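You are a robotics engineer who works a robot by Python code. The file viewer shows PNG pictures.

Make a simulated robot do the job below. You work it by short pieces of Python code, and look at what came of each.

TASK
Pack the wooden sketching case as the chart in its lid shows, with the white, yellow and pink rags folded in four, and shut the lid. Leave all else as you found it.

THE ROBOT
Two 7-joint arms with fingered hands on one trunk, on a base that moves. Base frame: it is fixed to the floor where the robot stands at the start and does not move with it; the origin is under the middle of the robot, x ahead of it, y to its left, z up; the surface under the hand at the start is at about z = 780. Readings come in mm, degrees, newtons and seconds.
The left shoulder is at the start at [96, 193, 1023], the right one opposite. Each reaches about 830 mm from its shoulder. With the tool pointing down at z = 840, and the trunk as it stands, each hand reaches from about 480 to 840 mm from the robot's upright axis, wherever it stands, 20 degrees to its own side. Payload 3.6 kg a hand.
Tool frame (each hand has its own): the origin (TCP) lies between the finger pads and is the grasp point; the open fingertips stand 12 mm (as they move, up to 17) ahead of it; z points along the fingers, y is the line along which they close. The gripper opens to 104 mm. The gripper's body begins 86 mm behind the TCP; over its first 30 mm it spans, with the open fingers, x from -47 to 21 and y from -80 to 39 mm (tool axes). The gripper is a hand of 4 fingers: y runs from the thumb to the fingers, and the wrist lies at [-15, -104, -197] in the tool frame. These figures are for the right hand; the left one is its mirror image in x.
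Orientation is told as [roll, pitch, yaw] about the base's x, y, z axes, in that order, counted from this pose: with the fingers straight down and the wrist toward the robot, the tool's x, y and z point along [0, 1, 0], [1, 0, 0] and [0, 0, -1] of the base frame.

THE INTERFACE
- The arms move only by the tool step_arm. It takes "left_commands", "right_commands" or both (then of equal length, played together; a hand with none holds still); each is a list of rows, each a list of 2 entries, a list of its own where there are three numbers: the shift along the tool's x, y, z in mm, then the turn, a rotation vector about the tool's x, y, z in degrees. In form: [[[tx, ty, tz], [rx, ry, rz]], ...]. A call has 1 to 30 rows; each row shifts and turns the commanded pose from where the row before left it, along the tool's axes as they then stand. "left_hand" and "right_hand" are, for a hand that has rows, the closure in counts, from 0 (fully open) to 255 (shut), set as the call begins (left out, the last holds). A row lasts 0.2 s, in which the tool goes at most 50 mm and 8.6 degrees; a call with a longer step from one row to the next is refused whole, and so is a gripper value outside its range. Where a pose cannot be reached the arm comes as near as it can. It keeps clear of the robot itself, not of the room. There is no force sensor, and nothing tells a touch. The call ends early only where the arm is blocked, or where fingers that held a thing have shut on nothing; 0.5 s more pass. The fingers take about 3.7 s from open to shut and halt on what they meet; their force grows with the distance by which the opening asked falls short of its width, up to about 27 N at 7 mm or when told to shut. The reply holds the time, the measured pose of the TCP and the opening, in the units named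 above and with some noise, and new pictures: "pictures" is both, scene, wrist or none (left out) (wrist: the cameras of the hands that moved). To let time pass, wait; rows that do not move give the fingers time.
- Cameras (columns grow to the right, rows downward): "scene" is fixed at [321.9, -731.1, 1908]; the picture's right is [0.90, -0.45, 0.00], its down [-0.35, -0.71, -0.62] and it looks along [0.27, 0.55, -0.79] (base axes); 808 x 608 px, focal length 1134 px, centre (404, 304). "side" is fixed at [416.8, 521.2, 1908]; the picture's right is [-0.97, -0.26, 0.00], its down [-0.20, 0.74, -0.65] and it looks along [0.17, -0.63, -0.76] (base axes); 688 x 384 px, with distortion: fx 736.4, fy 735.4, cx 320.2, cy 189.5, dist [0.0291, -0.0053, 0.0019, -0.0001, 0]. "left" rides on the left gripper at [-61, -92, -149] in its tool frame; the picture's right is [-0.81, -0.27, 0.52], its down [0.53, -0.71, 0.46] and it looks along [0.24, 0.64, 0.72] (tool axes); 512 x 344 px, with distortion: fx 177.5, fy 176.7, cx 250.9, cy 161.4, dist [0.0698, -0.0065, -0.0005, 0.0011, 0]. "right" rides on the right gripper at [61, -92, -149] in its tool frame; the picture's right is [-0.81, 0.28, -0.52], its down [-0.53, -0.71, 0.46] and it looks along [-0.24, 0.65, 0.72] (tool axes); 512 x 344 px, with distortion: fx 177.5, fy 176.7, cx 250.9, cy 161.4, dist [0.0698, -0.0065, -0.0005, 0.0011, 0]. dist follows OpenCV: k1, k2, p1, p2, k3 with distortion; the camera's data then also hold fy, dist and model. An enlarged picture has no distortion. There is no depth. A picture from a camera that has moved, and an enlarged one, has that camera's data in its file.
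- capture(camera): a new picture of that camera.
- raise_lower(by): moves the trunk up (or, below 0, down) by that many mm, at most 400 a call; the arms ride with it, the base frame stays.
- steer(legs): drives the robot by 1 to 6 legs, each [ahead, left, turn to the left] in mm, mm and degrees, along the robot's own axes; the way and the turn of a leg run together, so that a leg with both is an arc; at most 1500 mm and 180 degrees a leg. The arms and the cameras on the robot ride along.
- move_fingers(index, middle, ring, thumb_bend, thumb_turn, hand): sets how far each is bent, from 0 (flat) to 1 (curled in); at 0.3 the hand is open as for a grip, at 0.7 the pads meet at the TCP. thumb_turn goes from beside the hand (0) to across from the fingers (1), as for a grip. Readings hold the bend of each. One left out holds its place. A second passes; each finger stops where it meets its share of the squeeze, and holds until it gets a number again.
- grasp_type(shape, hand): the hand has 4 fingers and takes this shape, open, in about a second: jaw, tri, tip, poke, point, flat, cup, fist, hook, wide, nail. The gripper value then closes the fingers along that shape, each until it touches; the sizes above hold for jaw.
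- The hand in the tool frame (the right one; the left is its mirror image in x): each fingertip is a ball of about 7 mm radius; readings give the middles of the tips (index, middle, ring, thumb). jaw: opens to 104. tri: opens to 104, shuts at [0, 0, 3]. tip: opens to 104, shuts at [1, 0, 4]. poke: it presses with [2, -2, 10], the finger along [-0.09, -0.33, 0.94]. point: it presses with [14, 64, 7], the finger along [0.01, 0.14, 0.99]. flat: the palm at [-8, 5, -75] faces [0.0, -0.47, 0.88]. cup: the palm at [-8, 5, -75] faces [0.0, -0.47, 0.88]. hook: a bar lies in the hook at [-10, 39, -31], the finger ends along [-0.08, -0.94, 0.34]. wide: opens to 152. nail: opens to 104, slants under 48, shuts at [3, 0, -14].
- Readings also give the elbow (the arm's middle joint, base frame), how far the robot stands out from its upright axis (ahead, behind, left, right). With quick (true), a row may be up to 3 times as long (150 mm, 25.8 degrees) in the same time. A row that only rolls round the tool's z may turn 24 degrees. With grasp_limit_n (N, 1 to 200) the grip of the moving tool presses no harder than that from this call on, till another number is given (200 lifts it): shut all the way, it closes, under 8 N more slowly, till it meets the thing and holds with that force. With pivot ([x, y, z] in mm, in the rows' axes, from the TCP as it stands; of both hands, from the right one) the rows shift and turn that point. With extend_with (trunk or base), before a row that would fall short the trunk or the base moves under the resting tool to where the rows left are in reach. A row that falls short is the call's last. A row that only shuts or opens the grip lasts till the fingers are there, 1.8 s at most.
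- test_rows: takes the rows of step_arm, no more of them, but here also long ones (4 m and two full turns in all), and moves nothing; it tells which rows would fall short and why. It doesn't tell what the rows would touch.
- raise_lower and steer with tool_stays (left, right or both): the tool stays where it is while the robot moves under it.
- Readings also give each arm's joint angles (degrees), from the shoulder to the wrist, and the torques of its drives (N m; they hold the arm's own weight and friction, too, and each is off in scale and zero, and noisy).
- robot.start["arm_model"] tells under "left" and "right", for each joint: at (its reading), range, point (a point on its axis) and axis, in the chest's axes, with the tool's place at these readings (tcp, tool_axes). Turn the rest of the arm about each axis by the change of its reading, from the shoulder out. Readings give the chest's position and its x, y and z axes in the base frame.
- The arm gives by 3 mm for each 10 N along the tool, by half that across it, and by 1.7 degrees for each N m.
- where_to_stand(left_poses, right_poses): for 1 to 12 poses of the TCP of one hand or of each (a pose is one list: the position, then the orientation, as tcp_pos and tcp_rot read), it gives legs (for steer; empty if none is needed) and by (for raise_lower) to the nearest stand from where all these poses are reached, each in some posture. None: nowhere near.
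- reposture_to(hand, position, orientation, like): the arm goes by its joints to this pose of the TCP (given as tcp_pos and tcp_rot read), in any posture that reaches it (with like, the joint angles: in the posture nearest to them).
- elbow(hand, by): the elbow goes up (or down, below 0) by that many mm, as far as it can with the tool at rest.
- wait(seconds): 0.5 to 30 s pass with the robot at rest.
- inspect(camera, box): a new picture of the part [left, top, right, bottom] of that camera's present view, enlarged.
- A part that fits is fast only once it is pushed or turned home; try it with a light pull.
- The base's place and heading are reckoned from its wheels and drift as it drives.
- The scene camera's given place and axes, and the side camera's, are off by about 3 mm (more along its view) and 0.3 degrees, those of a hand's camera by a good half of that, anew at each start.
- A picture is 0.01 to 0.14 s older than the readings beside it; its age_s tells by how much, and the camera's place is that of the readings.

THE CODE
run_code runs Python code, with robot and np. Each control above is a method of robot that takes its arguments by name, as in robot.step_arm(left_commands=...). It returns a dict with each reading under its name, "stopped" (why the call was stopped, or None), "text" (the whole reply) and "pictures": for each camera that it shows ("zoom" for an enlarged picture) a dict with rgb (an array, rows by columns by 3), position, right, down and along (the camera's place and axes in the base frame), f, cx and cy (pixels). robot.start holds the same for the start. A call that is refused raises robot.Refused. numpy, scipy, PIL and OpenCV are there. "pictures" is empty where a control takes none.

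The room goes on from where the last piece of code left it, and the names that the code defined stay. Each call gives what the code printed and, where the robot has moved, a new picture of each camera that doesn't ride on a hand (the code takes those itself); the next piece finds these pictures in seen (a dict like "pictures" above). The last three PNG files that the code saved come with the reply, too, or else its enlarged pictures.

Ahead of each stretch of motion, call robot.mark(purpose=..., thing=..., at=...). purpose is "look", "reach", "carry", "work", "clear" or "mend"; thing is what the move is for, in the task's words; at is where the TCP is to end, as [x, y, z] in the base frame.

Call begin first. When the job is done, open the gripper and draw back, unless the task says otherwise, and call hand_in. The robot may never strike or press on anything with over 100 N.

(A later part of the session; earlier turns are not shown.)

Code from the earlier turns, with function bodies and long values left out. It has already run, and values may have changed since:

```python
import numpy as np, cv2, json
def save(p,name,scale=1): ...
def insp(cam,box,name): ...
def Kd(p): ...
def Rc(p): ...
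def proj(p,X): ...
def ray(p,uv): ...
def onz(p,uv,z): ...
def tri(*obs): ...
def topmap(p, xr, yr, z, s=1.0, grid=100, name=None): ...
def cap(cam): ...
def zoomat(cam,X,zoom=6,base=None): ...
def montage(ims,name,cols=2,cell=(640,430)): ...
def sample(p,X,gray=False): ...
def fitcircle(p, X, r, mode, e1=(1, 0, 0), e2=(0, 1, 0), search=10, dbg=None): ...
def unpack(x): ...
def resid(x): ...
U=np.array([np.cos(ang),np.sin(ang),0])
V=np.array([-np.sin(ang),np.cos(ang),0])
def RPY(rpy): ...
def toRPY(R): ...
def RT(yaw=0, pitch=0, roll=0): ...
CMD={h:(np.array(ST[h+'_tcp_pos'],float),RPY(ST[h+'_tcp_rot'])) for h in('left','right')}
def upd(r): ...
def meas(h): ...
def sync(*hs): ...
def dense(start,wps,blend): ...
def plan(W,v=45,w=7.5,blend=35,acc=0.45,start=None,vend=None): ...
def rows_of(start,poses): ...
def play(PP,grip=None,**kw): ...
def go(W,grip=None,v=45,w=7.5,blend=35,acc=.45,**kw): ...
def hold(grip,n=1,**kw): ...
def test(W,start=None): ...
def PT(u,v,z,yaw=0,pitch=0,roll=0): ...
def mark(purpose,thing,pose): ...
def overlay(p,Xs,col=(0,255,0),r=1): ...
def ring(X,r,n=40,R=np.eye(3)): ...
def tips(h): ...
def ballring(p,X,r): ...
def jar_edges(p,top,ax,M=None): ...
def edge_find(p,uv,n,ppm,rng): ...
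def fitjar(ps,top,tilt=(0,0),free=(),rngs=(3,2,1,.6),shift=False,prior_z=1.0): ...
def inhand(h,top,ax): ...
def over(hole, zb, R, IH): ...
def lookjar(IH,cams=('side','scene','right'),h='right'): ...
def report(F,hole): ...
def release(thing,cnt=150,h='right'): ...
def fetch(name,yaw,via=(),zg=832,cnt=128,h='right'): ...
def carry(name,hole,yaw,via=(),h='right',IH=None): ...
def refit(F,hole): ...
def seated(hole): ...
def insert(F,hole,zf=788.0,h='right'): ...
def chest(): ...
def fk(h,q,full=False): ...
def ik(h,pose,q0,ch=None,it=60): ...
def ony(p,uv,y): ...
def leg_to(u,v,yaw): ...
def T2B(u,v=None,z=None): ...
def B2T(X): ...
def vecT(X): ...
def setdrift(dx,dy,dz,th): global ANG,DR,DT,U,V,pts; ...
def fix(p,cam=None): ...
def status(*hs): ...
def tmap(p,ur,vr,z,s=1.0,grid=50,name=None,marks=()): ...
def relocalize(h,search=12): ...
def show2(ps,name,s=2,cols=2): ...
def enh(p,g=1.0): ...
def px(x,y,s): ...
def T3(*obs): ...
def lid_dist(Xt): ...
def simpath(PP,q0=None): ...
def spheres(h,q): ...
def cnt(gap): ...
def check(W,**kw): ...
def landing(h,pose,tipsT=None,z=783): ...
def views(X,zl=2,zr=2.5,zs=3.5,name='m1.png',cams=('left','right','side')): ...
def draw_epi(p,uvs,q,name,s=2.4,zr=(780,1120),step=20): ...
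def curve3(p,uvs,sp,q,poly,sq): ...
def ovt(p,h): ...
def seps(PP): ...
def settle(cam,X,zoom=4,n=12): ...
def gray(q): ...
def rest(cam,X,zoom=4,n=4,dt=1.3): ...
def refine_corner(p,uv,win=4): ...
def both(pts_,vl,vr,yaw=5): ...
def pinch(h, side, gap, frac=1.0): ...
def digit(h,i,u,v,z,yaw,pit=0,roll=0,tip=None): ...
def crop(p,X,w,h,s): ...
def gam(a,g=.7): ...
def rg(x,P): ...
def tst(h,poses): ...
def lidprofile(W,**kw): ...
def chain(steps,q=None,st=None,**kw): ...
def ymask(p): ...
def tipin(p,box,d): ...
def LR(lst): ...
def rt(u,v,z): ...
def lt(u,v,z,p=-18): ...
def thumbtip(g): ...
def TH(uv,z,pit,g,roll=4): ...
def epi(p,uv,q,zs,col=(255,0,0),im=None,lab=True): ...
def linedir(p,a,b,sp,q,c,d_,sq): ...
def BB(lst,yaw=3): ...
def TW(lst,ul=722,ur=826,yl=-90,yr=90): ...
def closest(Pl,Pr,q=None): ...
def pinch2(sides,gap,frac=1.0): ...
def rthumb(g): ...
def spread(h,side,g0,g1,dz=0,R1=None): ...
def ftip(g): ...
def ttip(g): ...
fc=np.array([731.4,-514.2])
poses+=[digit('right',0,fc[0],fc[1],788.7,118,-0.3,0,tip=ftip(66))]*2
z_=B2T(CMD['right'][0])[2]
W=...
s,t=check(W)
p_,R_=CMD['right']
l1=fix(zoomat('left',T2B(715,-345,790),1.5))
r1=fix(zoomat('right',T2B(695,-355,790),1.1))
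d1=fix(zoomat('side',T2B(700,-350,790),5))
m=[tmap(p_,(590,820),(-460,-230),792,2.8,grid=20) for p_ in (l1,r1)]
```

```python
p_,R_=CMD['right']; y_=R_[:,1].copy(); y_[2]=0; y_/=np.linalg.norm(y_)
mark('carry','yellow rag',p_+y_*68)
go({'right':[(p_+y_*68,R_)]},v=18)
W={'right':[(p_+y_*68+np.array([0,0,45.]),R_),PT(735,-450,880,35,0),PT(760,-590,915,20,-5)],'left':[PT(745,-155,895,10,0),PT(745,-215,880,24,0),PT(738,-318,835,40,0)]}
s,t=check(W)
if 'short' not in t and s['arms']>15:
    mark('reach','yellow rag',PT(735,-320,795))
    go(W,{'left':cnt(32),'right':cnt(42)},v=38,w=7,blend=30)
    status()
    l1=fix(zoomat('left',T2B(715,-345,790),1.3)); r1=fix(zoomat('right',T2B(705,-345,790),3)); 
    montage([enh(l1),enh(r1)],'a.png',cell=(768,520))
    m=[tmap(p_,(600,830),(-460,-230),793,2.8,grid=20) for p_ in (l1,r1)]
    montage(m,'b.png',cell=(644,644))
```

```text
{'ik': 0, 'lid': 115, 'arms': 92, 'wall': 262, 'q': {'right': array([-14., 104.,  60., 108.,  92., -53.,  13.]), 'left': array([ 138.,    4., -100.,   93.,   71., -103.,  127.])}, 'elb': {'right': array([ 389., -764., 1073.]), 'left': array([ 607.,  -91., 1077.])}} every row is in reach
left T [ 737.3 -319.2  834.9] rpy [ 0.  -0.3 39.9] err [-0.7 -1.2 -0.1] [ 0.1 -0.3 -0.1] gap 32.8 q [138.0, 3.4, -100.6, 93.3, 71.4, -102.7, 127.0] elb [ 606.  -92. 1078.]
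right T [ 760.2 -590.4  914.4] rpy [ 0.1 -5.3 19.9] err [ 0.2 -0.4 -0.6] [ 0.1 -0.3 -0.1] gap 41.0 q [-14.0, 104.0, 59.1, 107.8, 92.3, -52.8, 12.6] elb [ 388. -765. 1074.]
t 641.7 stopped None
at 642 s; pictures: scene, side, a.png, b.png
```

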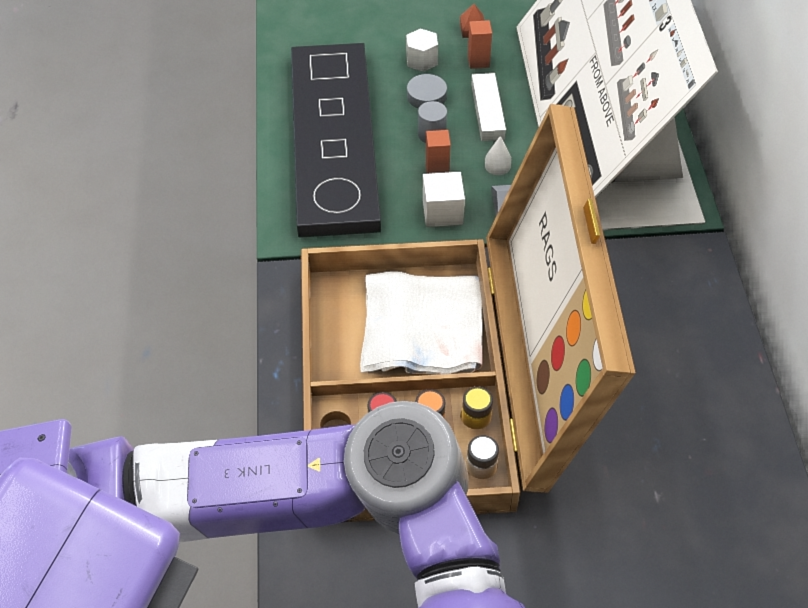

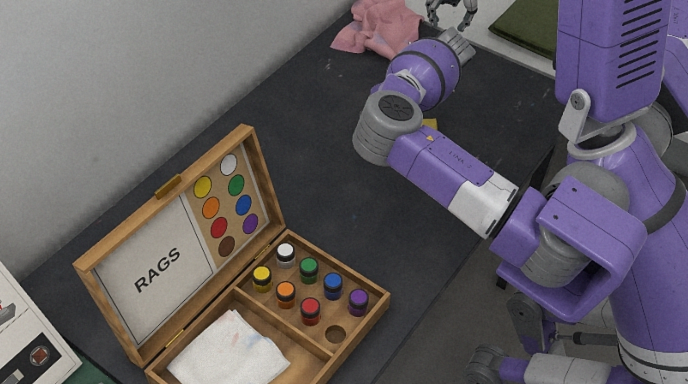

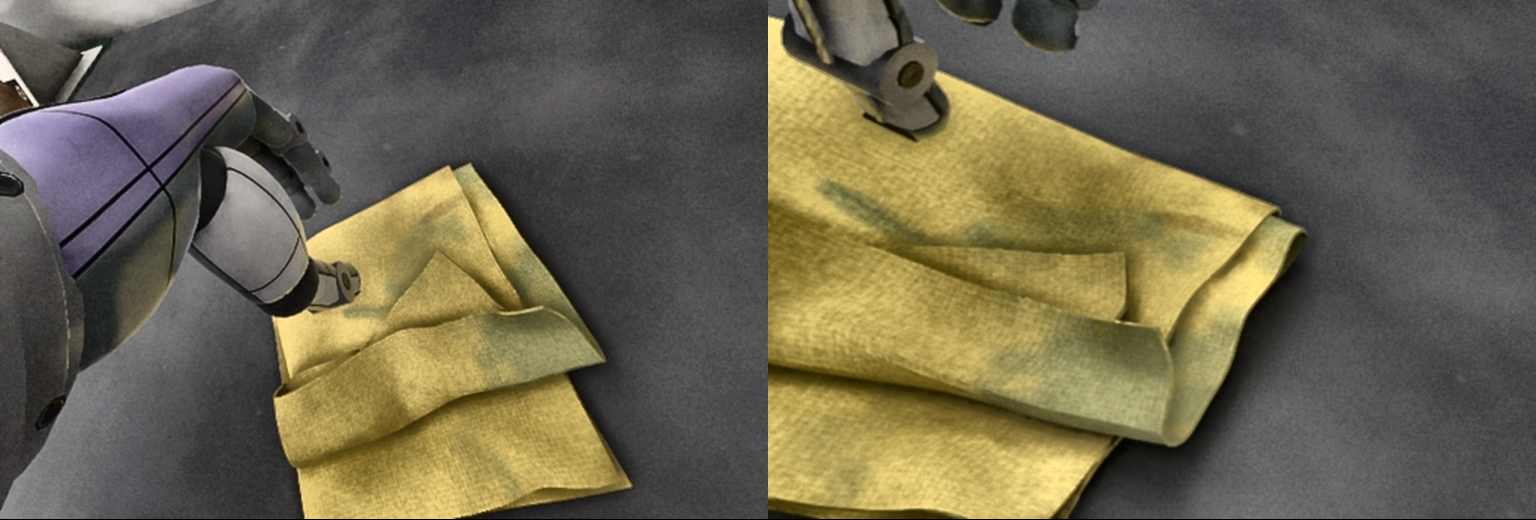

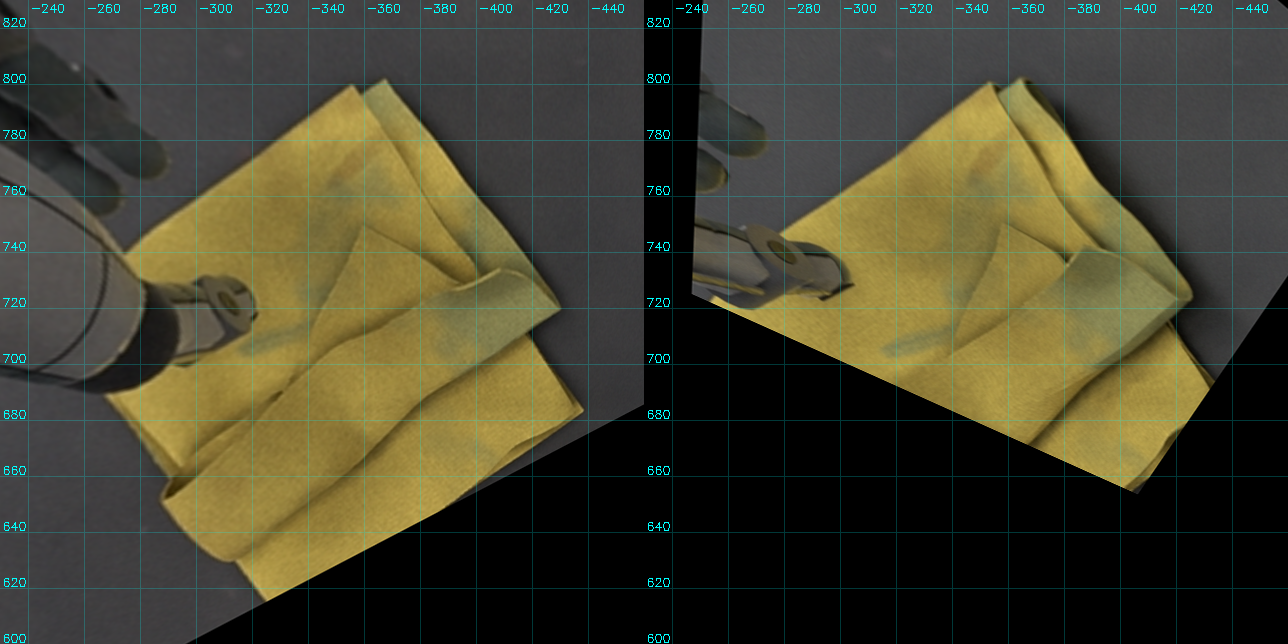

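```python
tl=np.array([0.3,-25.0,2.0])
PL=digit('left',3,718.5,-337.5,788.5,40,-1.0,0,tip=tl)
print(B2T(PL[0]))
go({'left':[PL]},{'left':cnt(36)},v=14)
status('left'); print([B2T(t_).round(1) for t_ in tips('left')])
pinch('left',-1,36)
status('left'); print([B2T(t_).round(1) for t_ in tips('left')])
p_,R_=CMD['left']
mark('carry','yellow rag',PT(656,268,815))
go({'left':[(p_+np.array([0,0,55.])-6*U-4*V,R_)]},v=22)
status('left')
X=T2B(705,-345,820)
l1=fix(zoomat('left',X,1.3)); r1=fix(zoomat('right',X,3)); r2=fix(zoomat('right',CMD['left'][0],6))
montage([enh(l1),enh(r1),enh(r2)],'a.png',cell=(768,520))
```

```text
[ 737.81429192 -321.68500696  790.93600555]
left T [ 737.9 -322.2  794.6] rpy [-0.2 -0.9 39.9] err [ 0.  -0.5  3.7] [-0.2  0.  -0.1] gap 37.4 q [133.6, 2.1, -103.4, 92.5, 67.1, -100.8, 129.2] elb [ 610.  -98. 1053.]
t 643.3 stopped None
[array([ 762.6, -311.6,  791. ]), array([ 751. , -299. ,  792.3]), array([ 715.5, -308.1,  849.1]), array([ 717.6, -338.6,  791.3])]
left T [ 725.1 -333.6  795.4] rpy [-0.4 -1.3 40. ] err [ 1.1 -0.4  4.5] [-0.3 -0.4 -0. ] gap 2.7 q [134.3, 0.1, -103.6, 93.3, 68.3, -101.8, 131.9] elb [ 609. -110. 1056.]
t 645.4 stopped None
[array([ 735.1, -335.6,  792.9]), array([ 724.7, -321.1,  791.3]), array([ 703.1, -318.6,  851.9]), array([ 715.4, -340.9,  792.2])]
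left T [ 716.8 -337.8  845.4] rpy [-0.1 -1.  39.8] err [-1.2 -0.6 -0.5] [-0.1 -0.  -0.2] gap 0.0 q [141.8, -0.3, -102.1, 94.3, 76.0, -102.6, 131.0] elb [ 601. -112. 1098.]
t 647.0 stopped None
at 647 s; pictures: scene, side, a.png
```

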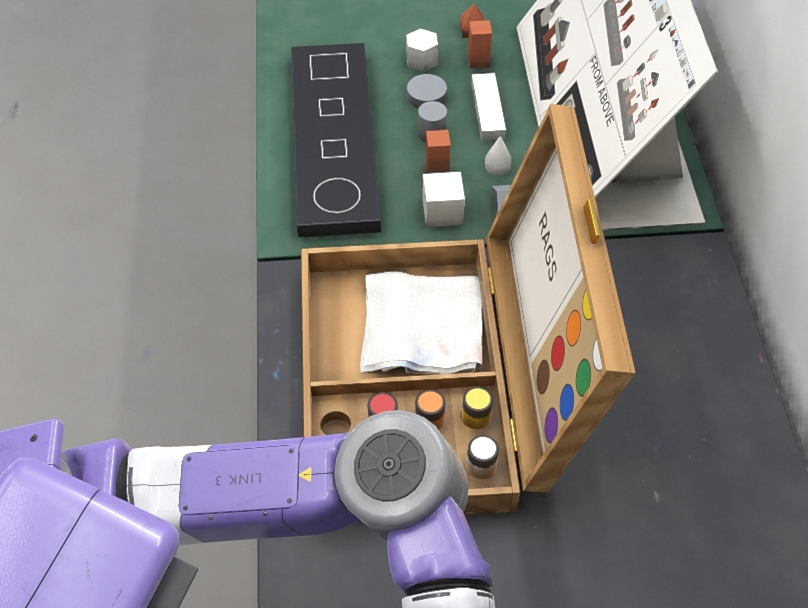

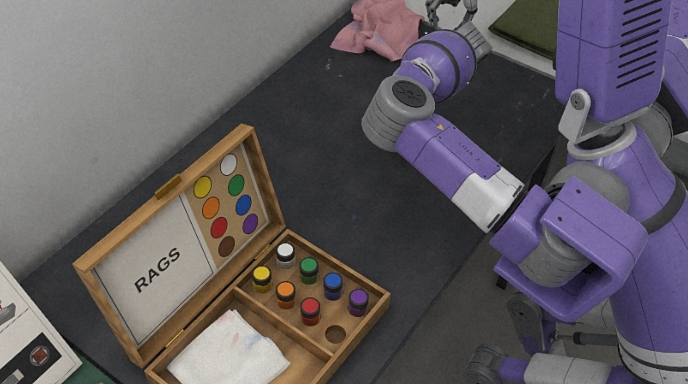

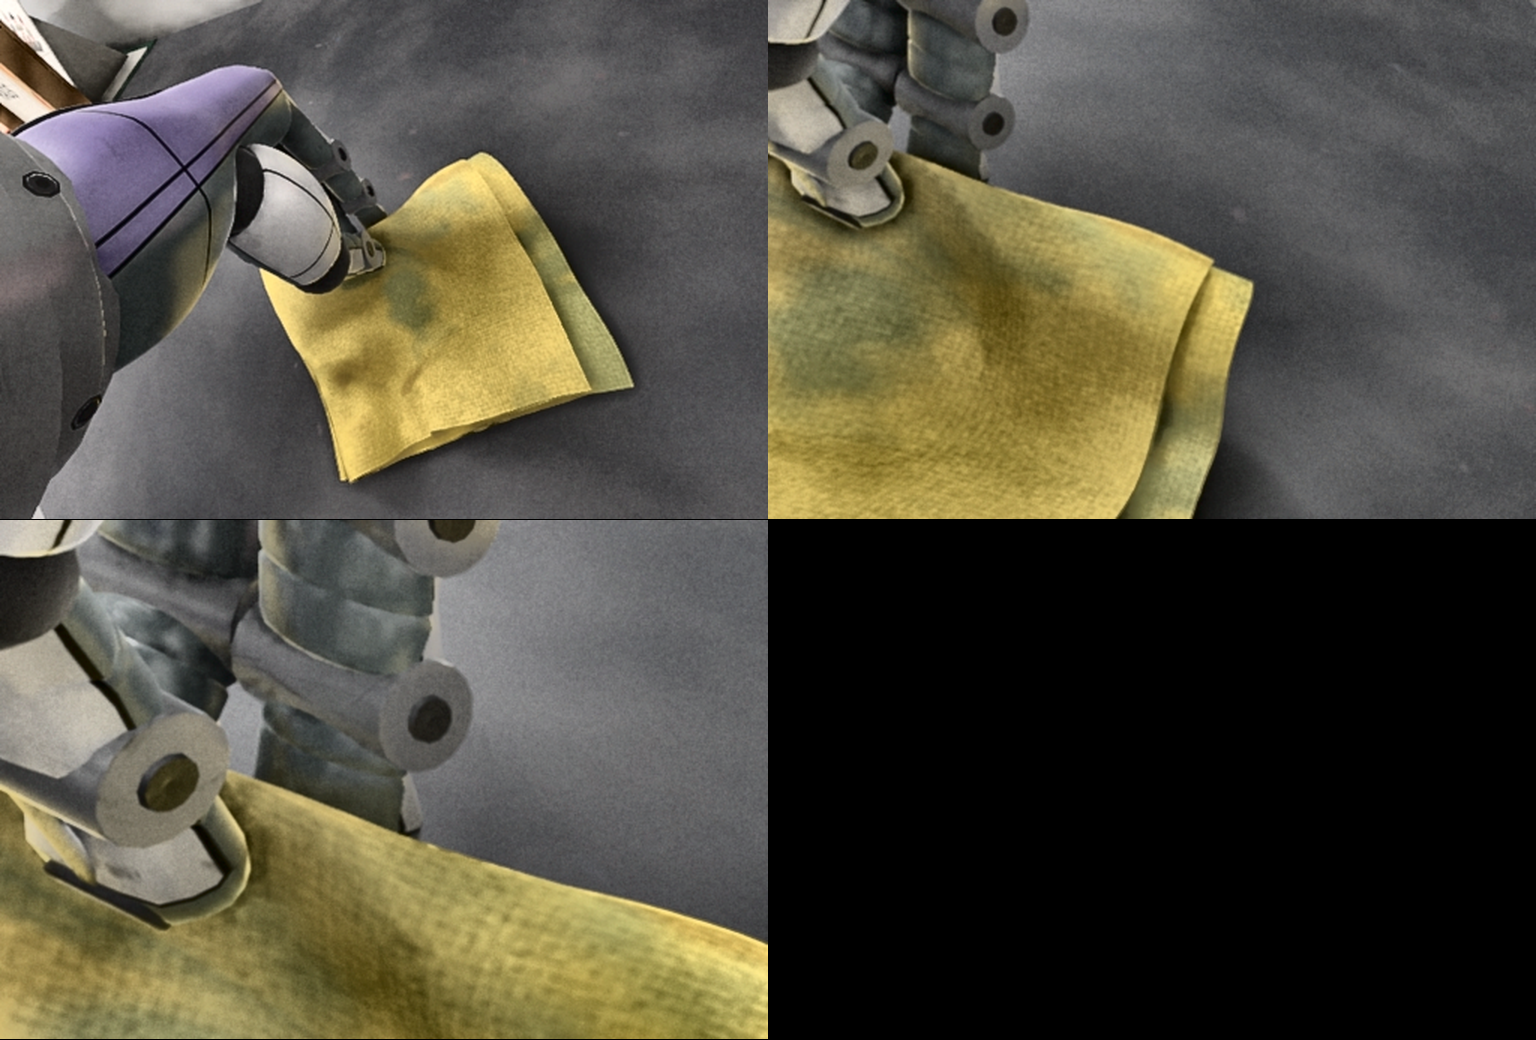

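```python
W={'left':[PT(705,-320,940,34,-1),PT(650,-70,1000,18,0),PT(545,150,1000,6,0),PT(472,266,925,-1,0)]}
W2={'left':[PT(540,268,880,-1,0),PT(600,268,865,-1,0),PT(640,268,838,-1,0),PT(664,268,808,-1,0)]}
s,t=check({'left':W['left']+W2['left']})
if 'short' not in t and s['lid']>10:
    go(W,v=[34,44,44,26],w=6,blend=60,acc=.3)
    status('left')
    X=T2B(472,266,880)
    s1=fix(zoomat('scene',X,4)); l1=fix(zoomat('left',X,1.3)); s2=fix(zoomat('scene',T2B(640,268,795),4))
    montage([enh(s1),enh(l1),s2],'a.png',cell=(768,578))
    tmap(s2,(500,750),(160,390),794,3,grid=20,name='b.png')
```

```text
{'ik': 0, 'lid': 25, 'arms': 95, 'wall': 316, 'q': {'left': array([ 164.,  102., -123.,   94.,   88.,  -58.,   -8.])}, 'elb': {'left': array([276., 227., 987.])}} every row is in reach
left T [471.7 266.1 924. ] rpy [-0.1 -0.3 -1.1] err [-0.3  0.1 -1. ] [-0.2 -0.2 -0.1] gap 0.0 q [149.5, 126.9, -78.2, 111.8, 98.9, -87.1, -15.4] elb [144. 183. 965.]
t 652.5 stopped None
at 655 s; pictures: scene, side, a.png, b.png
```

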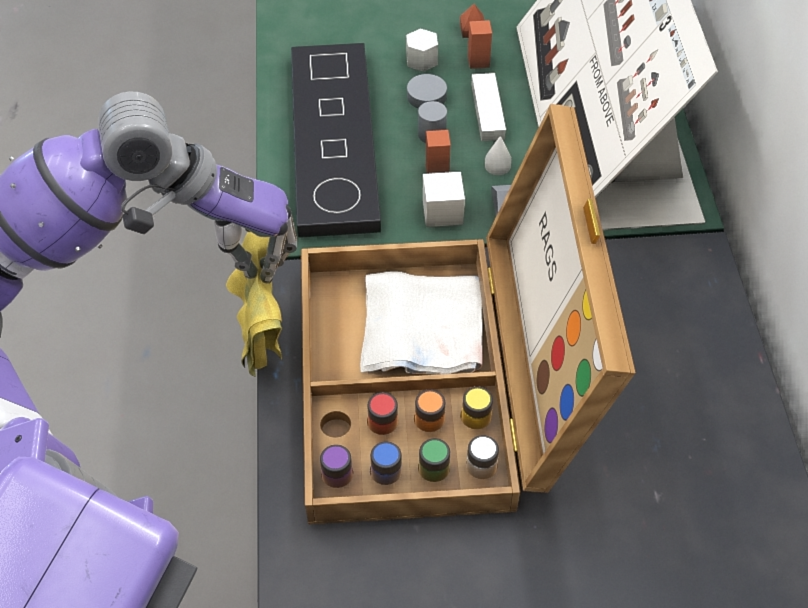

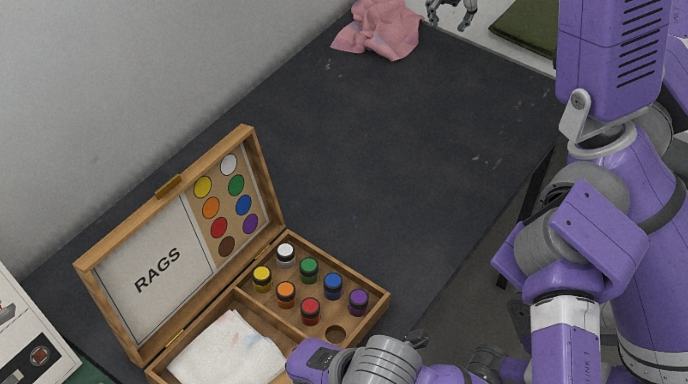

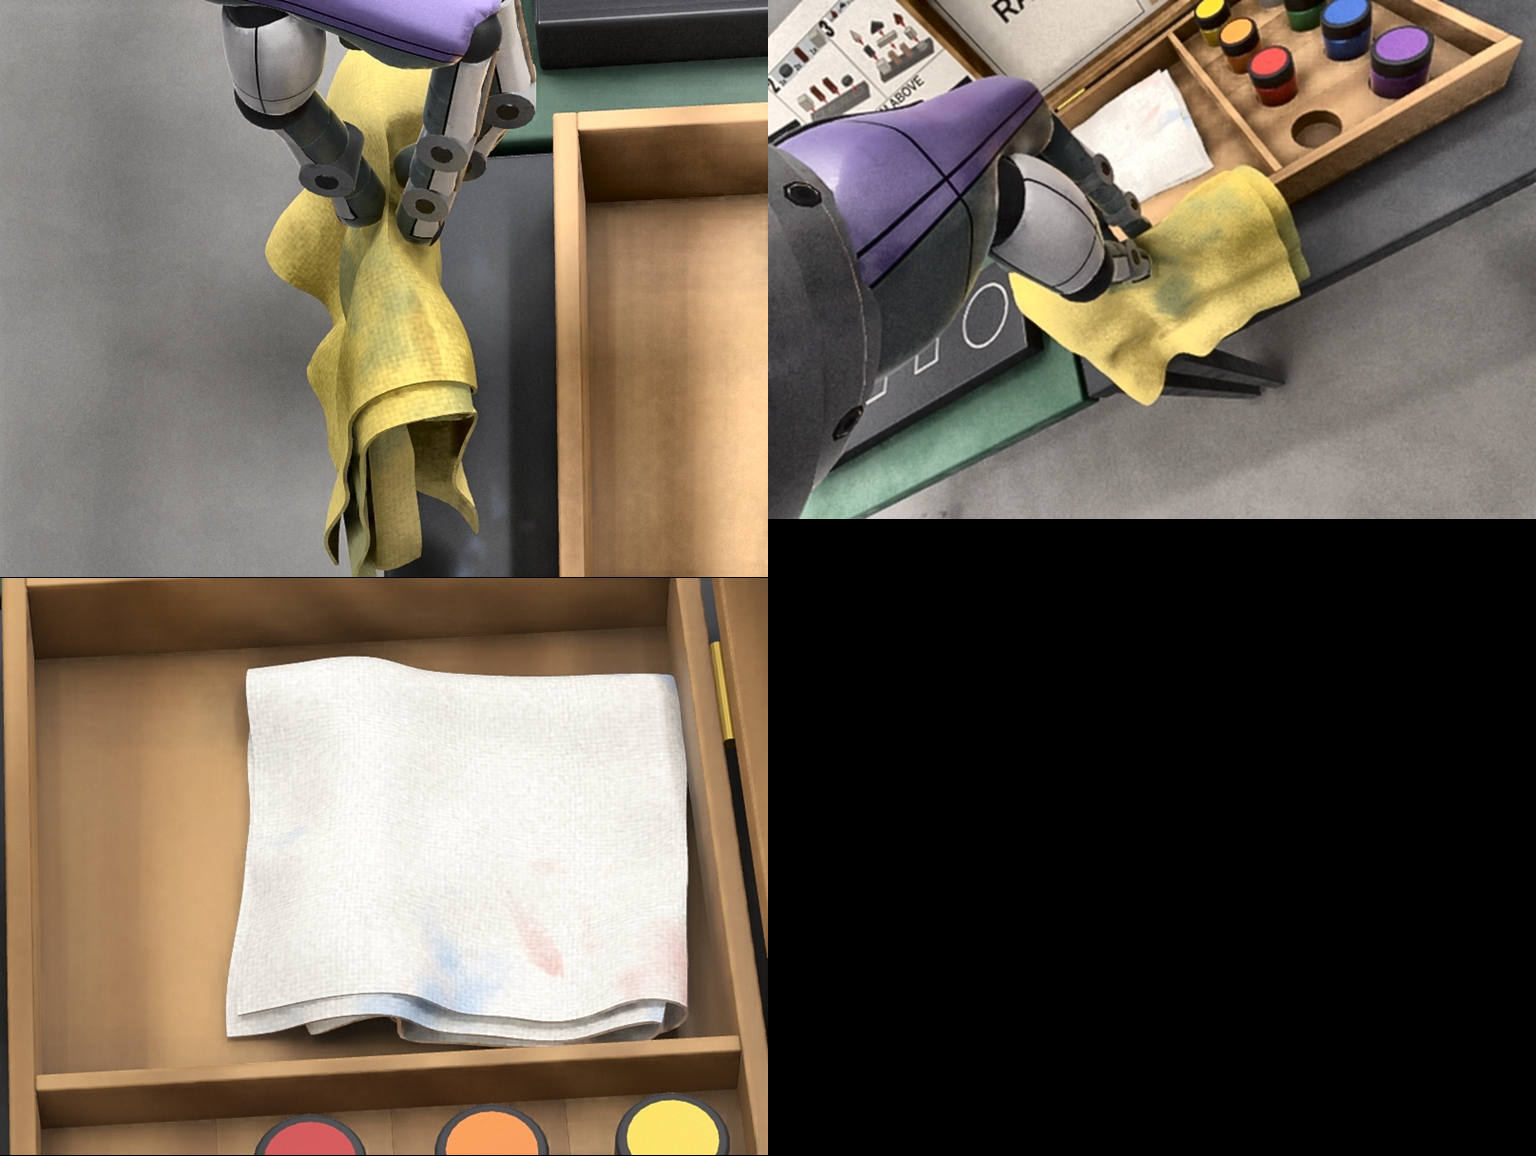

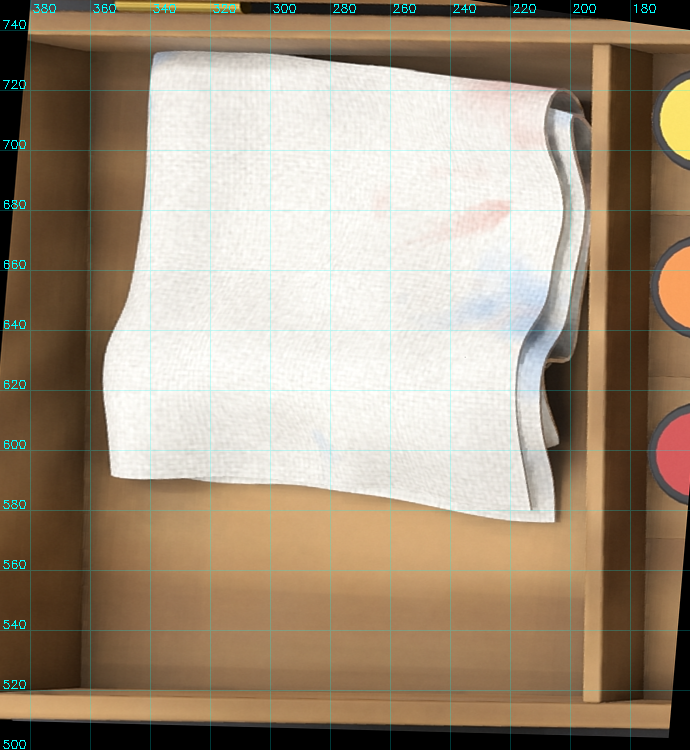

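```python
X=T2B(625,205,792)
s1=fix(zoomat('scene',X,6)); l1=fix(zoomat('left',X,6)); l2=fix(zoomat('left',T2B(590,290,792),6)); d1=fix(zoomat('side',T2B(630,330,792),6)); d2=fix(zoomat('side',T2B(680,220,792),6))
def crop(p,X,w,h,k):
    u_,v_=proj(p,X); a=np.asarray(p['rgb']).astype(np.uint8); x0=int(min(max(u_-w/2,0),a.shape[1]-w)); y0=int(min(max(v_-h/2,0),a.shape[0]-h))
    return cv2.resize(a[y0:y0+h,x0:x0+w],None,fx=k,fy=k,interpolation=cv2.INTER_CUBIC)
montage([crop(s1,X,384,260,2),enh(l1),enh(d1),enh(d2)],'a.png',cell=(768,520))
```

```text
at 658 s; pictures: a.png
```

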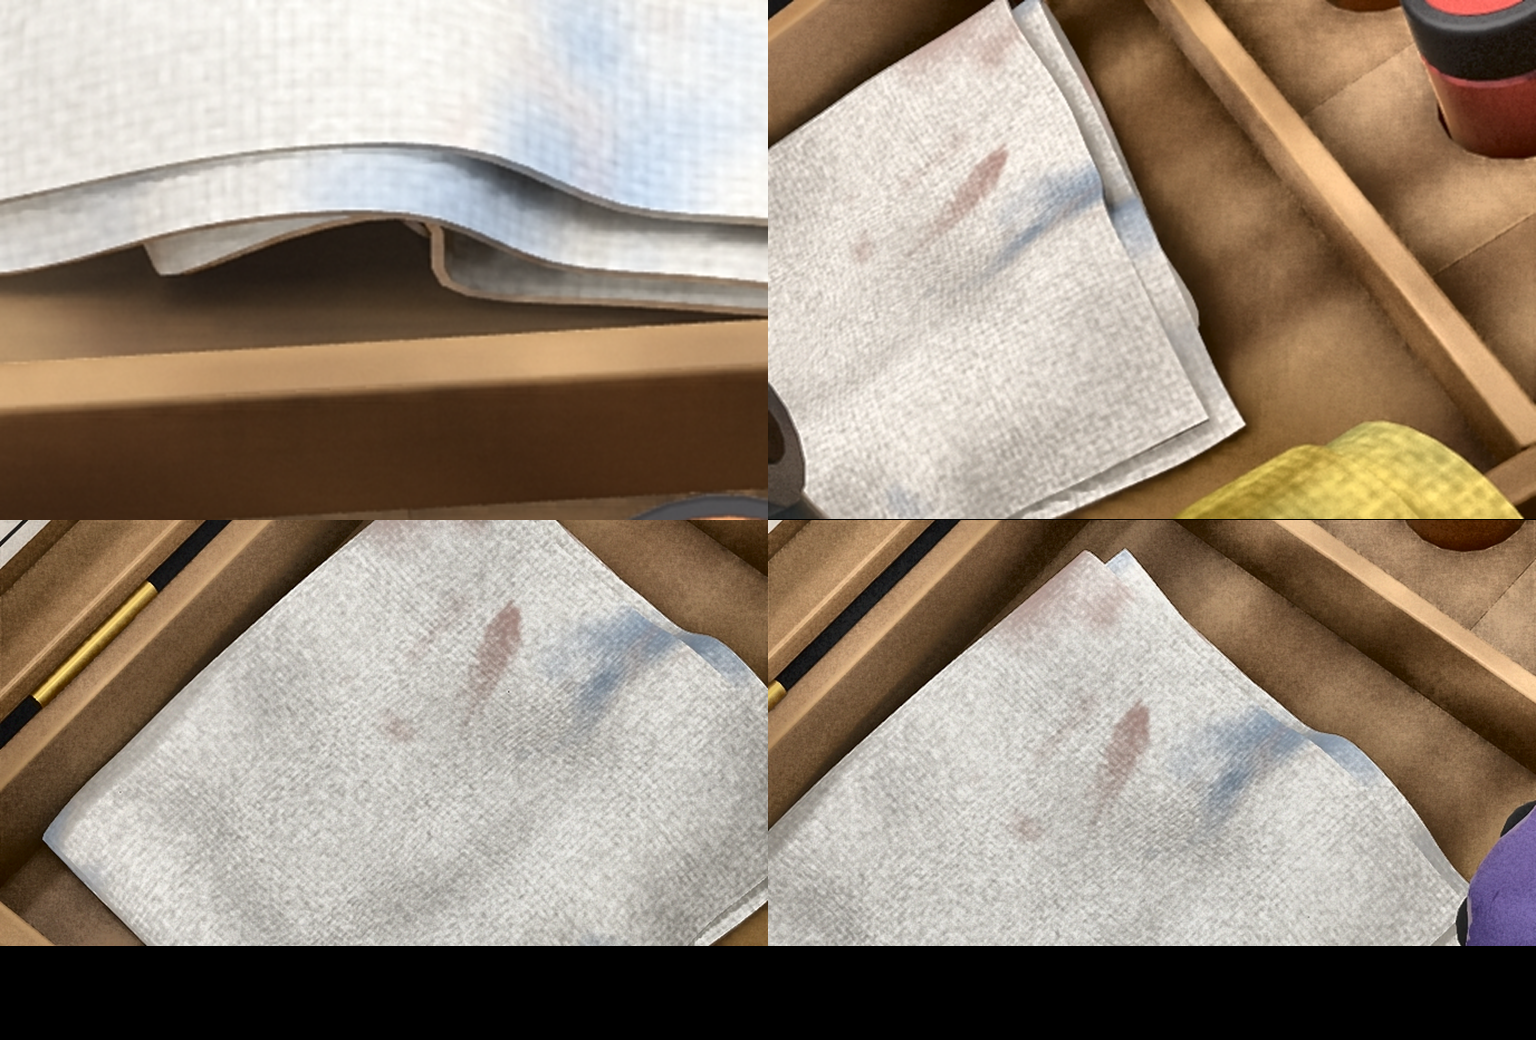

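```python
W={'left':[PT(495,269,892,-1,0),PT(548,271,874,-1,0),PT(600,271,866,-1,0),PT(638,271,845,-1,0),PT(660,271,820,-1,0)]}
s,t=check(W)
if 'short' not in t:
    mark('carry','yellow rag',PT(662,271,806))
    go(W,v=18,w=5,blend=22,acc=.35)
    status('left')
    X=T2B(640,268,800)
    s1=fix(zoomat('scene',X,4)); l1=fix(zoomat('left',T2B(630,260,800),1.2))
    montage([s1,enh(l1)],'a.png',cell=(768,578))
```

```text
{'ik': 0, 'lid': 32, 'arms': 405, 'wall': 360, 'q': {'left': array([ 147.,  100., -107.,   94.,   92.,  -56.,   -8.])}, 'elb': {'left': array([ 273.,  229., 1005.])}} every row is in reach
left T [660.2 270.2 819.9] rpy [-0.1 -0.2 -1.1] err [ 0.2 -0.8 -0.1] [-0.2 -0.1 -0.1] gap 0.0 q [144.3, 100.5, -105.1, 94.4, 92.2, -55.5, -8.5] elb [ 272.  229. 1006.]
t 661.3 stopped None
at 661 s; pictures: scene, side, a.png
```

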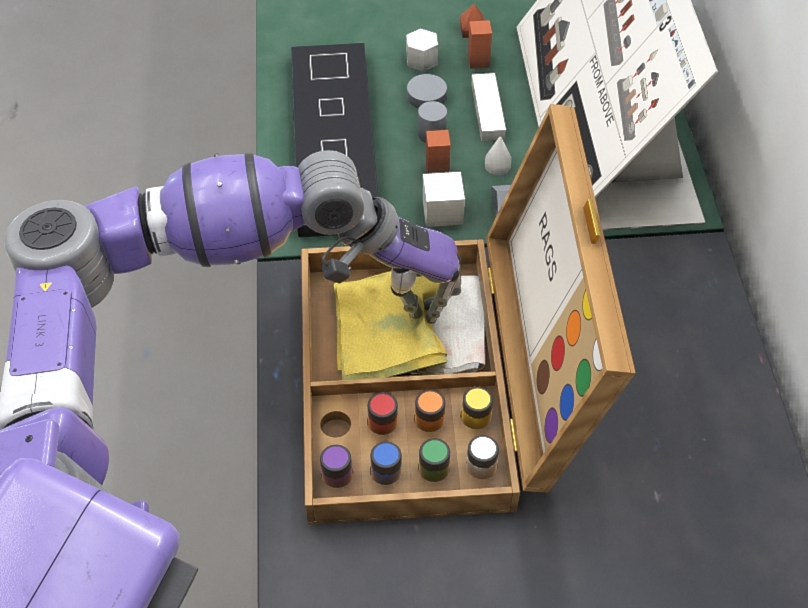

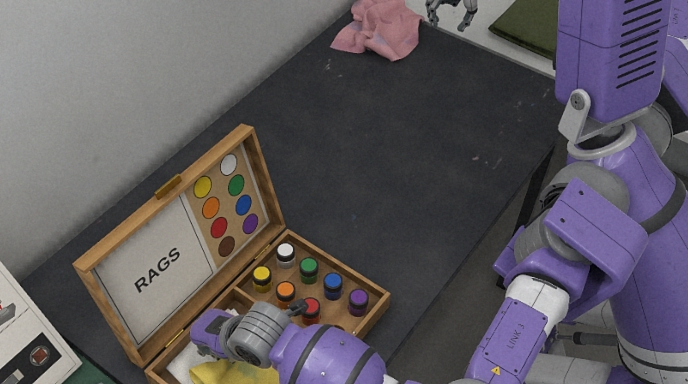

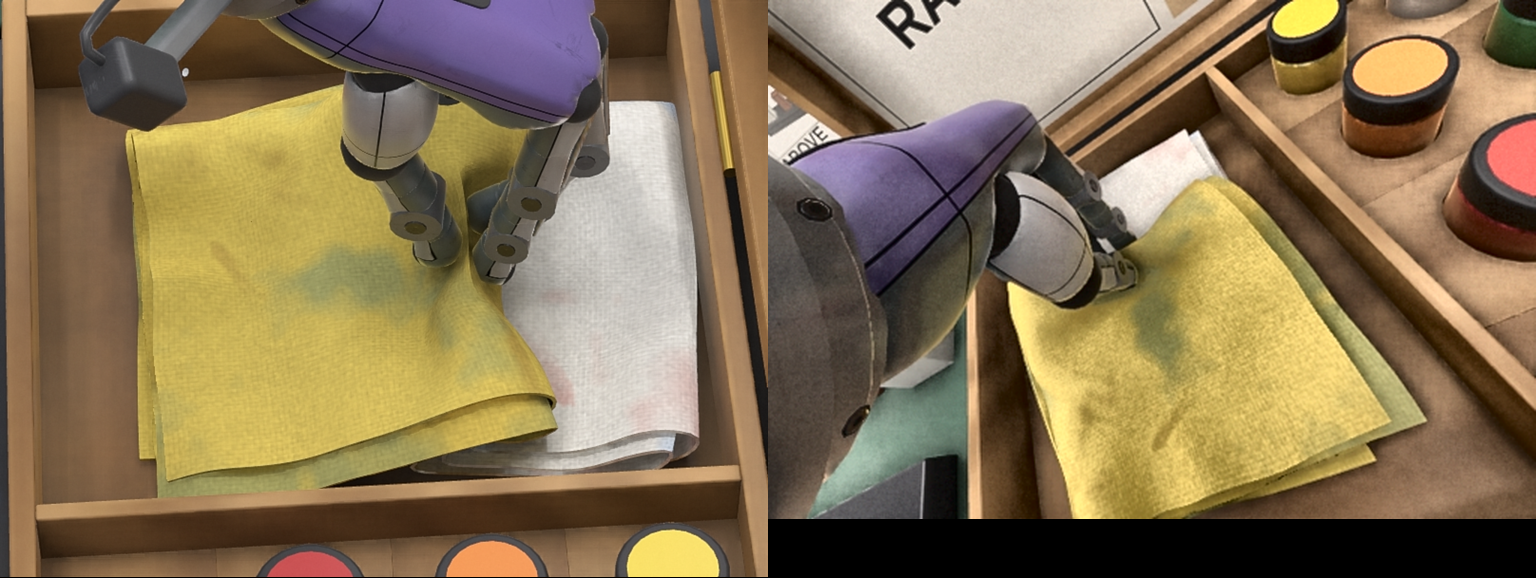

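```python
go({'left':[PT(665,272,809,-1,0)]},v=9)
mark('clear','yellow rag',PT(600,240,930))
spread('left',-1,0,30,0)
status('left')
go({'left':[PT(680,272,850,-1,-2),PT(610,255,930,2,-3),PT(560,200,965,5,-3)]},v=32,blend=25)
status('left')
X=T2B(640,268,800)
s1=fix(zoomat('scene',X,4)); l1=fix(zoomat('left',T2B(630,260,800),2.2)); d1=fix(zoomat('side',X,4))
montage([s1,enh(l1),d1],'a.png',cell=(768,578))
```

```text
left T [680.2 270.8 808.4] rpy [-0.  -0.2 -1.1] err [ 0.2 -0.9 -0.6] [-0.1 -0.2 -0.1] gap 30.8 q [142.5, 96.7, -106.8, 90.8, 93.5, -51.9, -8.8] elb [ 292.  230. 1012.]
t 664.1 stopped None
left T [559.6 199.7 964.6] rpy [ 0.1 -3.2  5.1] err [-0.4 -0.3 -0.4] [ 0.  -0.2  0.1] gap 30.0 q [149.1, 113.2, -76.4, 120.6, 91.4, -84.5, 12.0] elb [206. 215. 991.]
t 666.4 stopped None
at 666 s; pictures: scene, side, a.png
```

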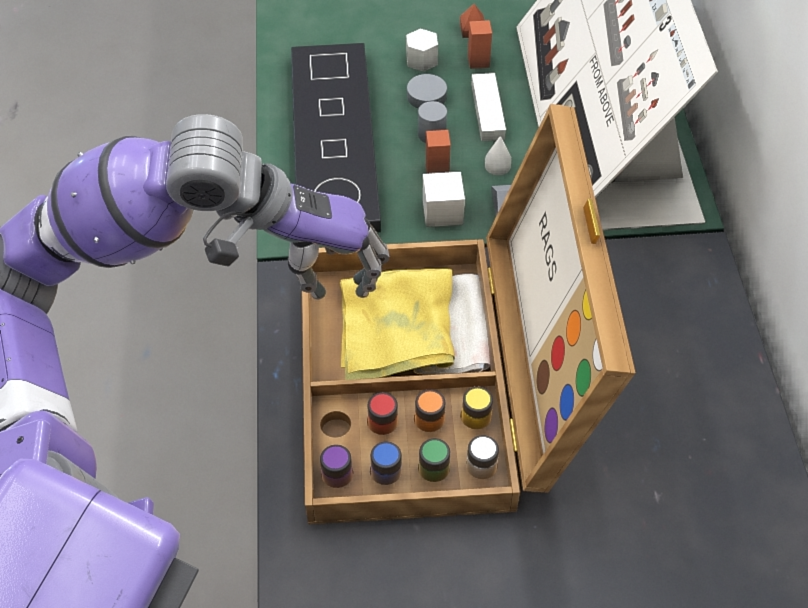

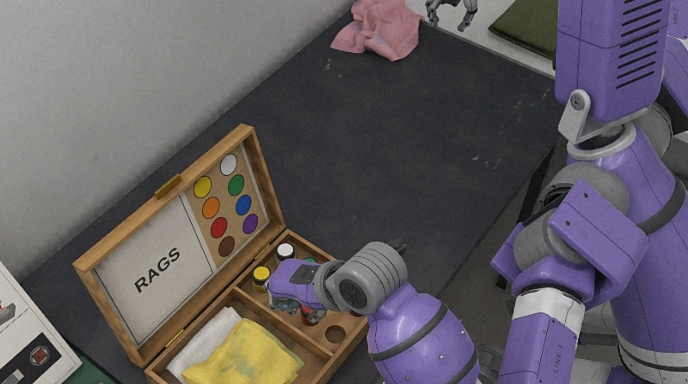

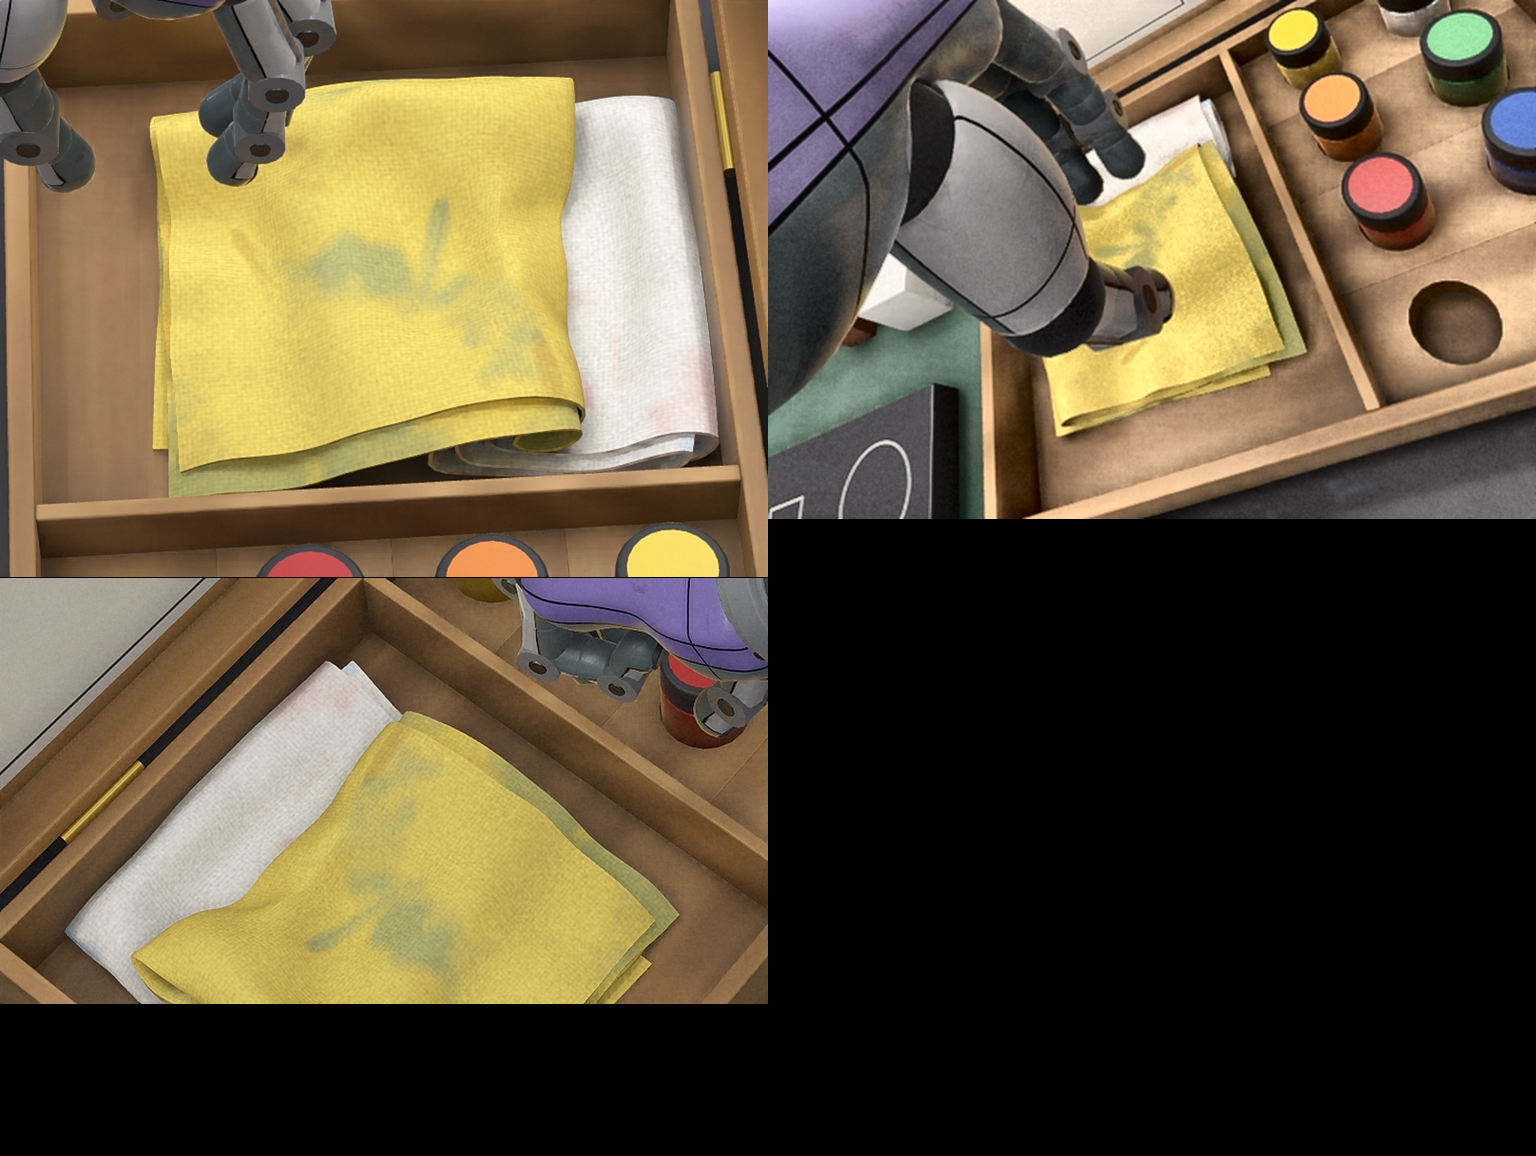

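```python
X=T2B(965,-620,800)
r1=fix(zoomat('right',X,2.6)); d1=fix(zoomat('side',X,5)); rf=fix(cap('right')); s1=fix(zoomat('scene',T2B(630,205,792),6))
montage([enh(r1),enh(d1),rf,crop(s1,T2B(630,205,792),384,260,2)],'a.png',cell=(768,520))
m=[tmap(p_,(820,1090),(-780,-480),786,2.4,grid=20) for p_ in (r1,d1)]
montage(m,'b.png',cell=(720,648))
```

```text
at 666 s; pictures: a.png, b.png
```

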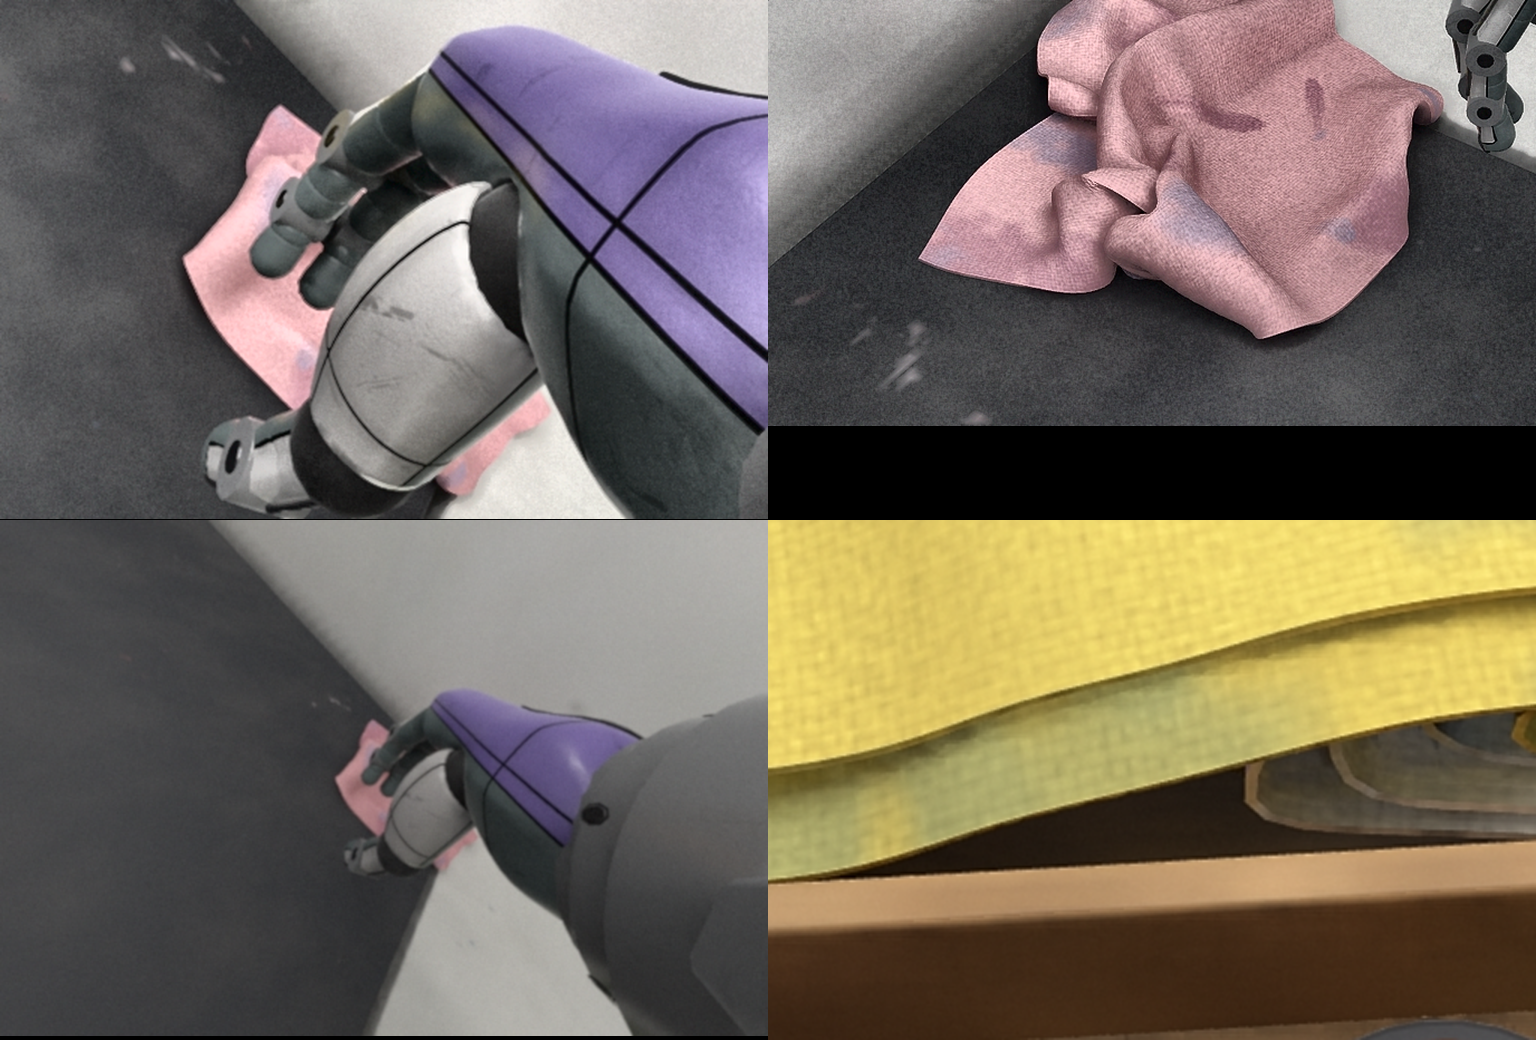

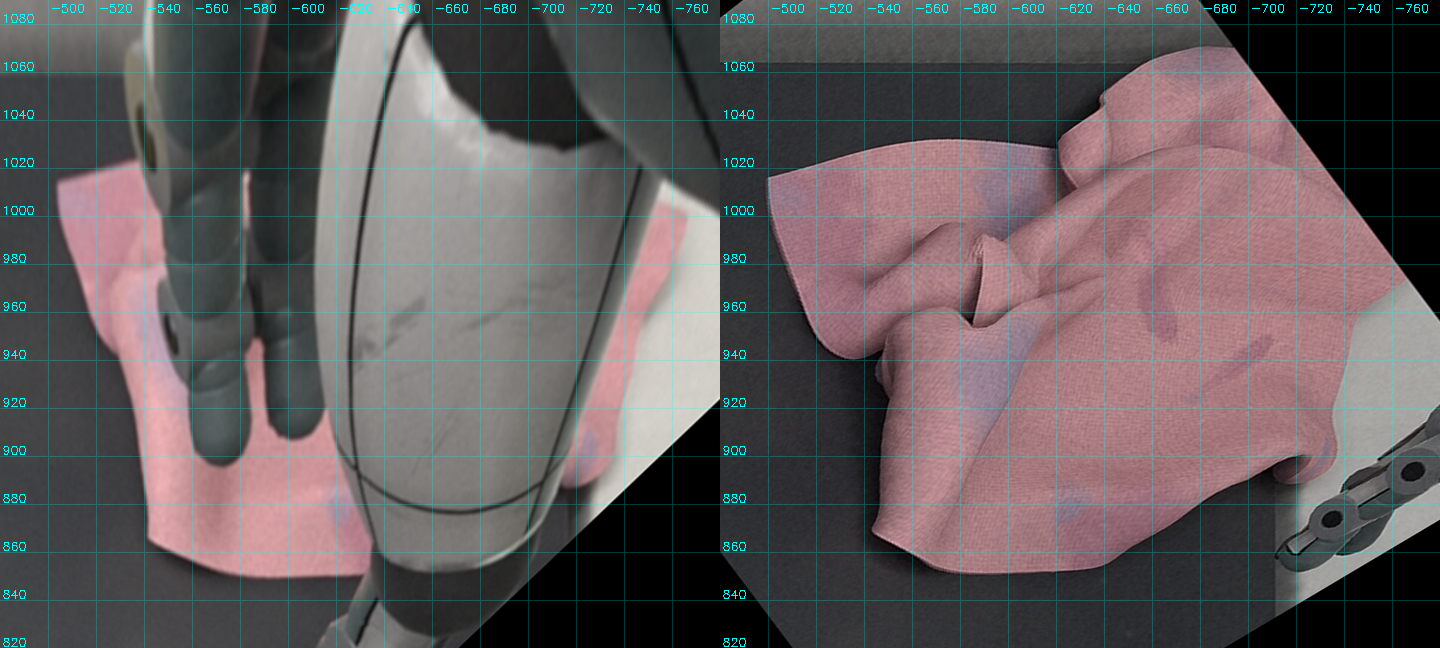

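```python
X=T2B(650,205,798)
s1=fix(zoomat('scene',X,6)); l1=fix(zoomat('left',X,6)); d1=fix(zoomat('side',T2B(660,345,798),6)); s2=fix(zoomat('scene',T2B(640,340,798),6)); l2=fix(zoomat('left',T2B(590,330,795),5))
def gm(a,g=0.55): return (255*(np.asarray(a)/255.)**g).astype(np.uint8)
montage([gm(crop(s1,X,384,260,2)),enh(l1),enh(d1),gm(s2['rgb'])],'a.png',cell=(768,520))
```

```text
at 666 s; pictures: a.png
```

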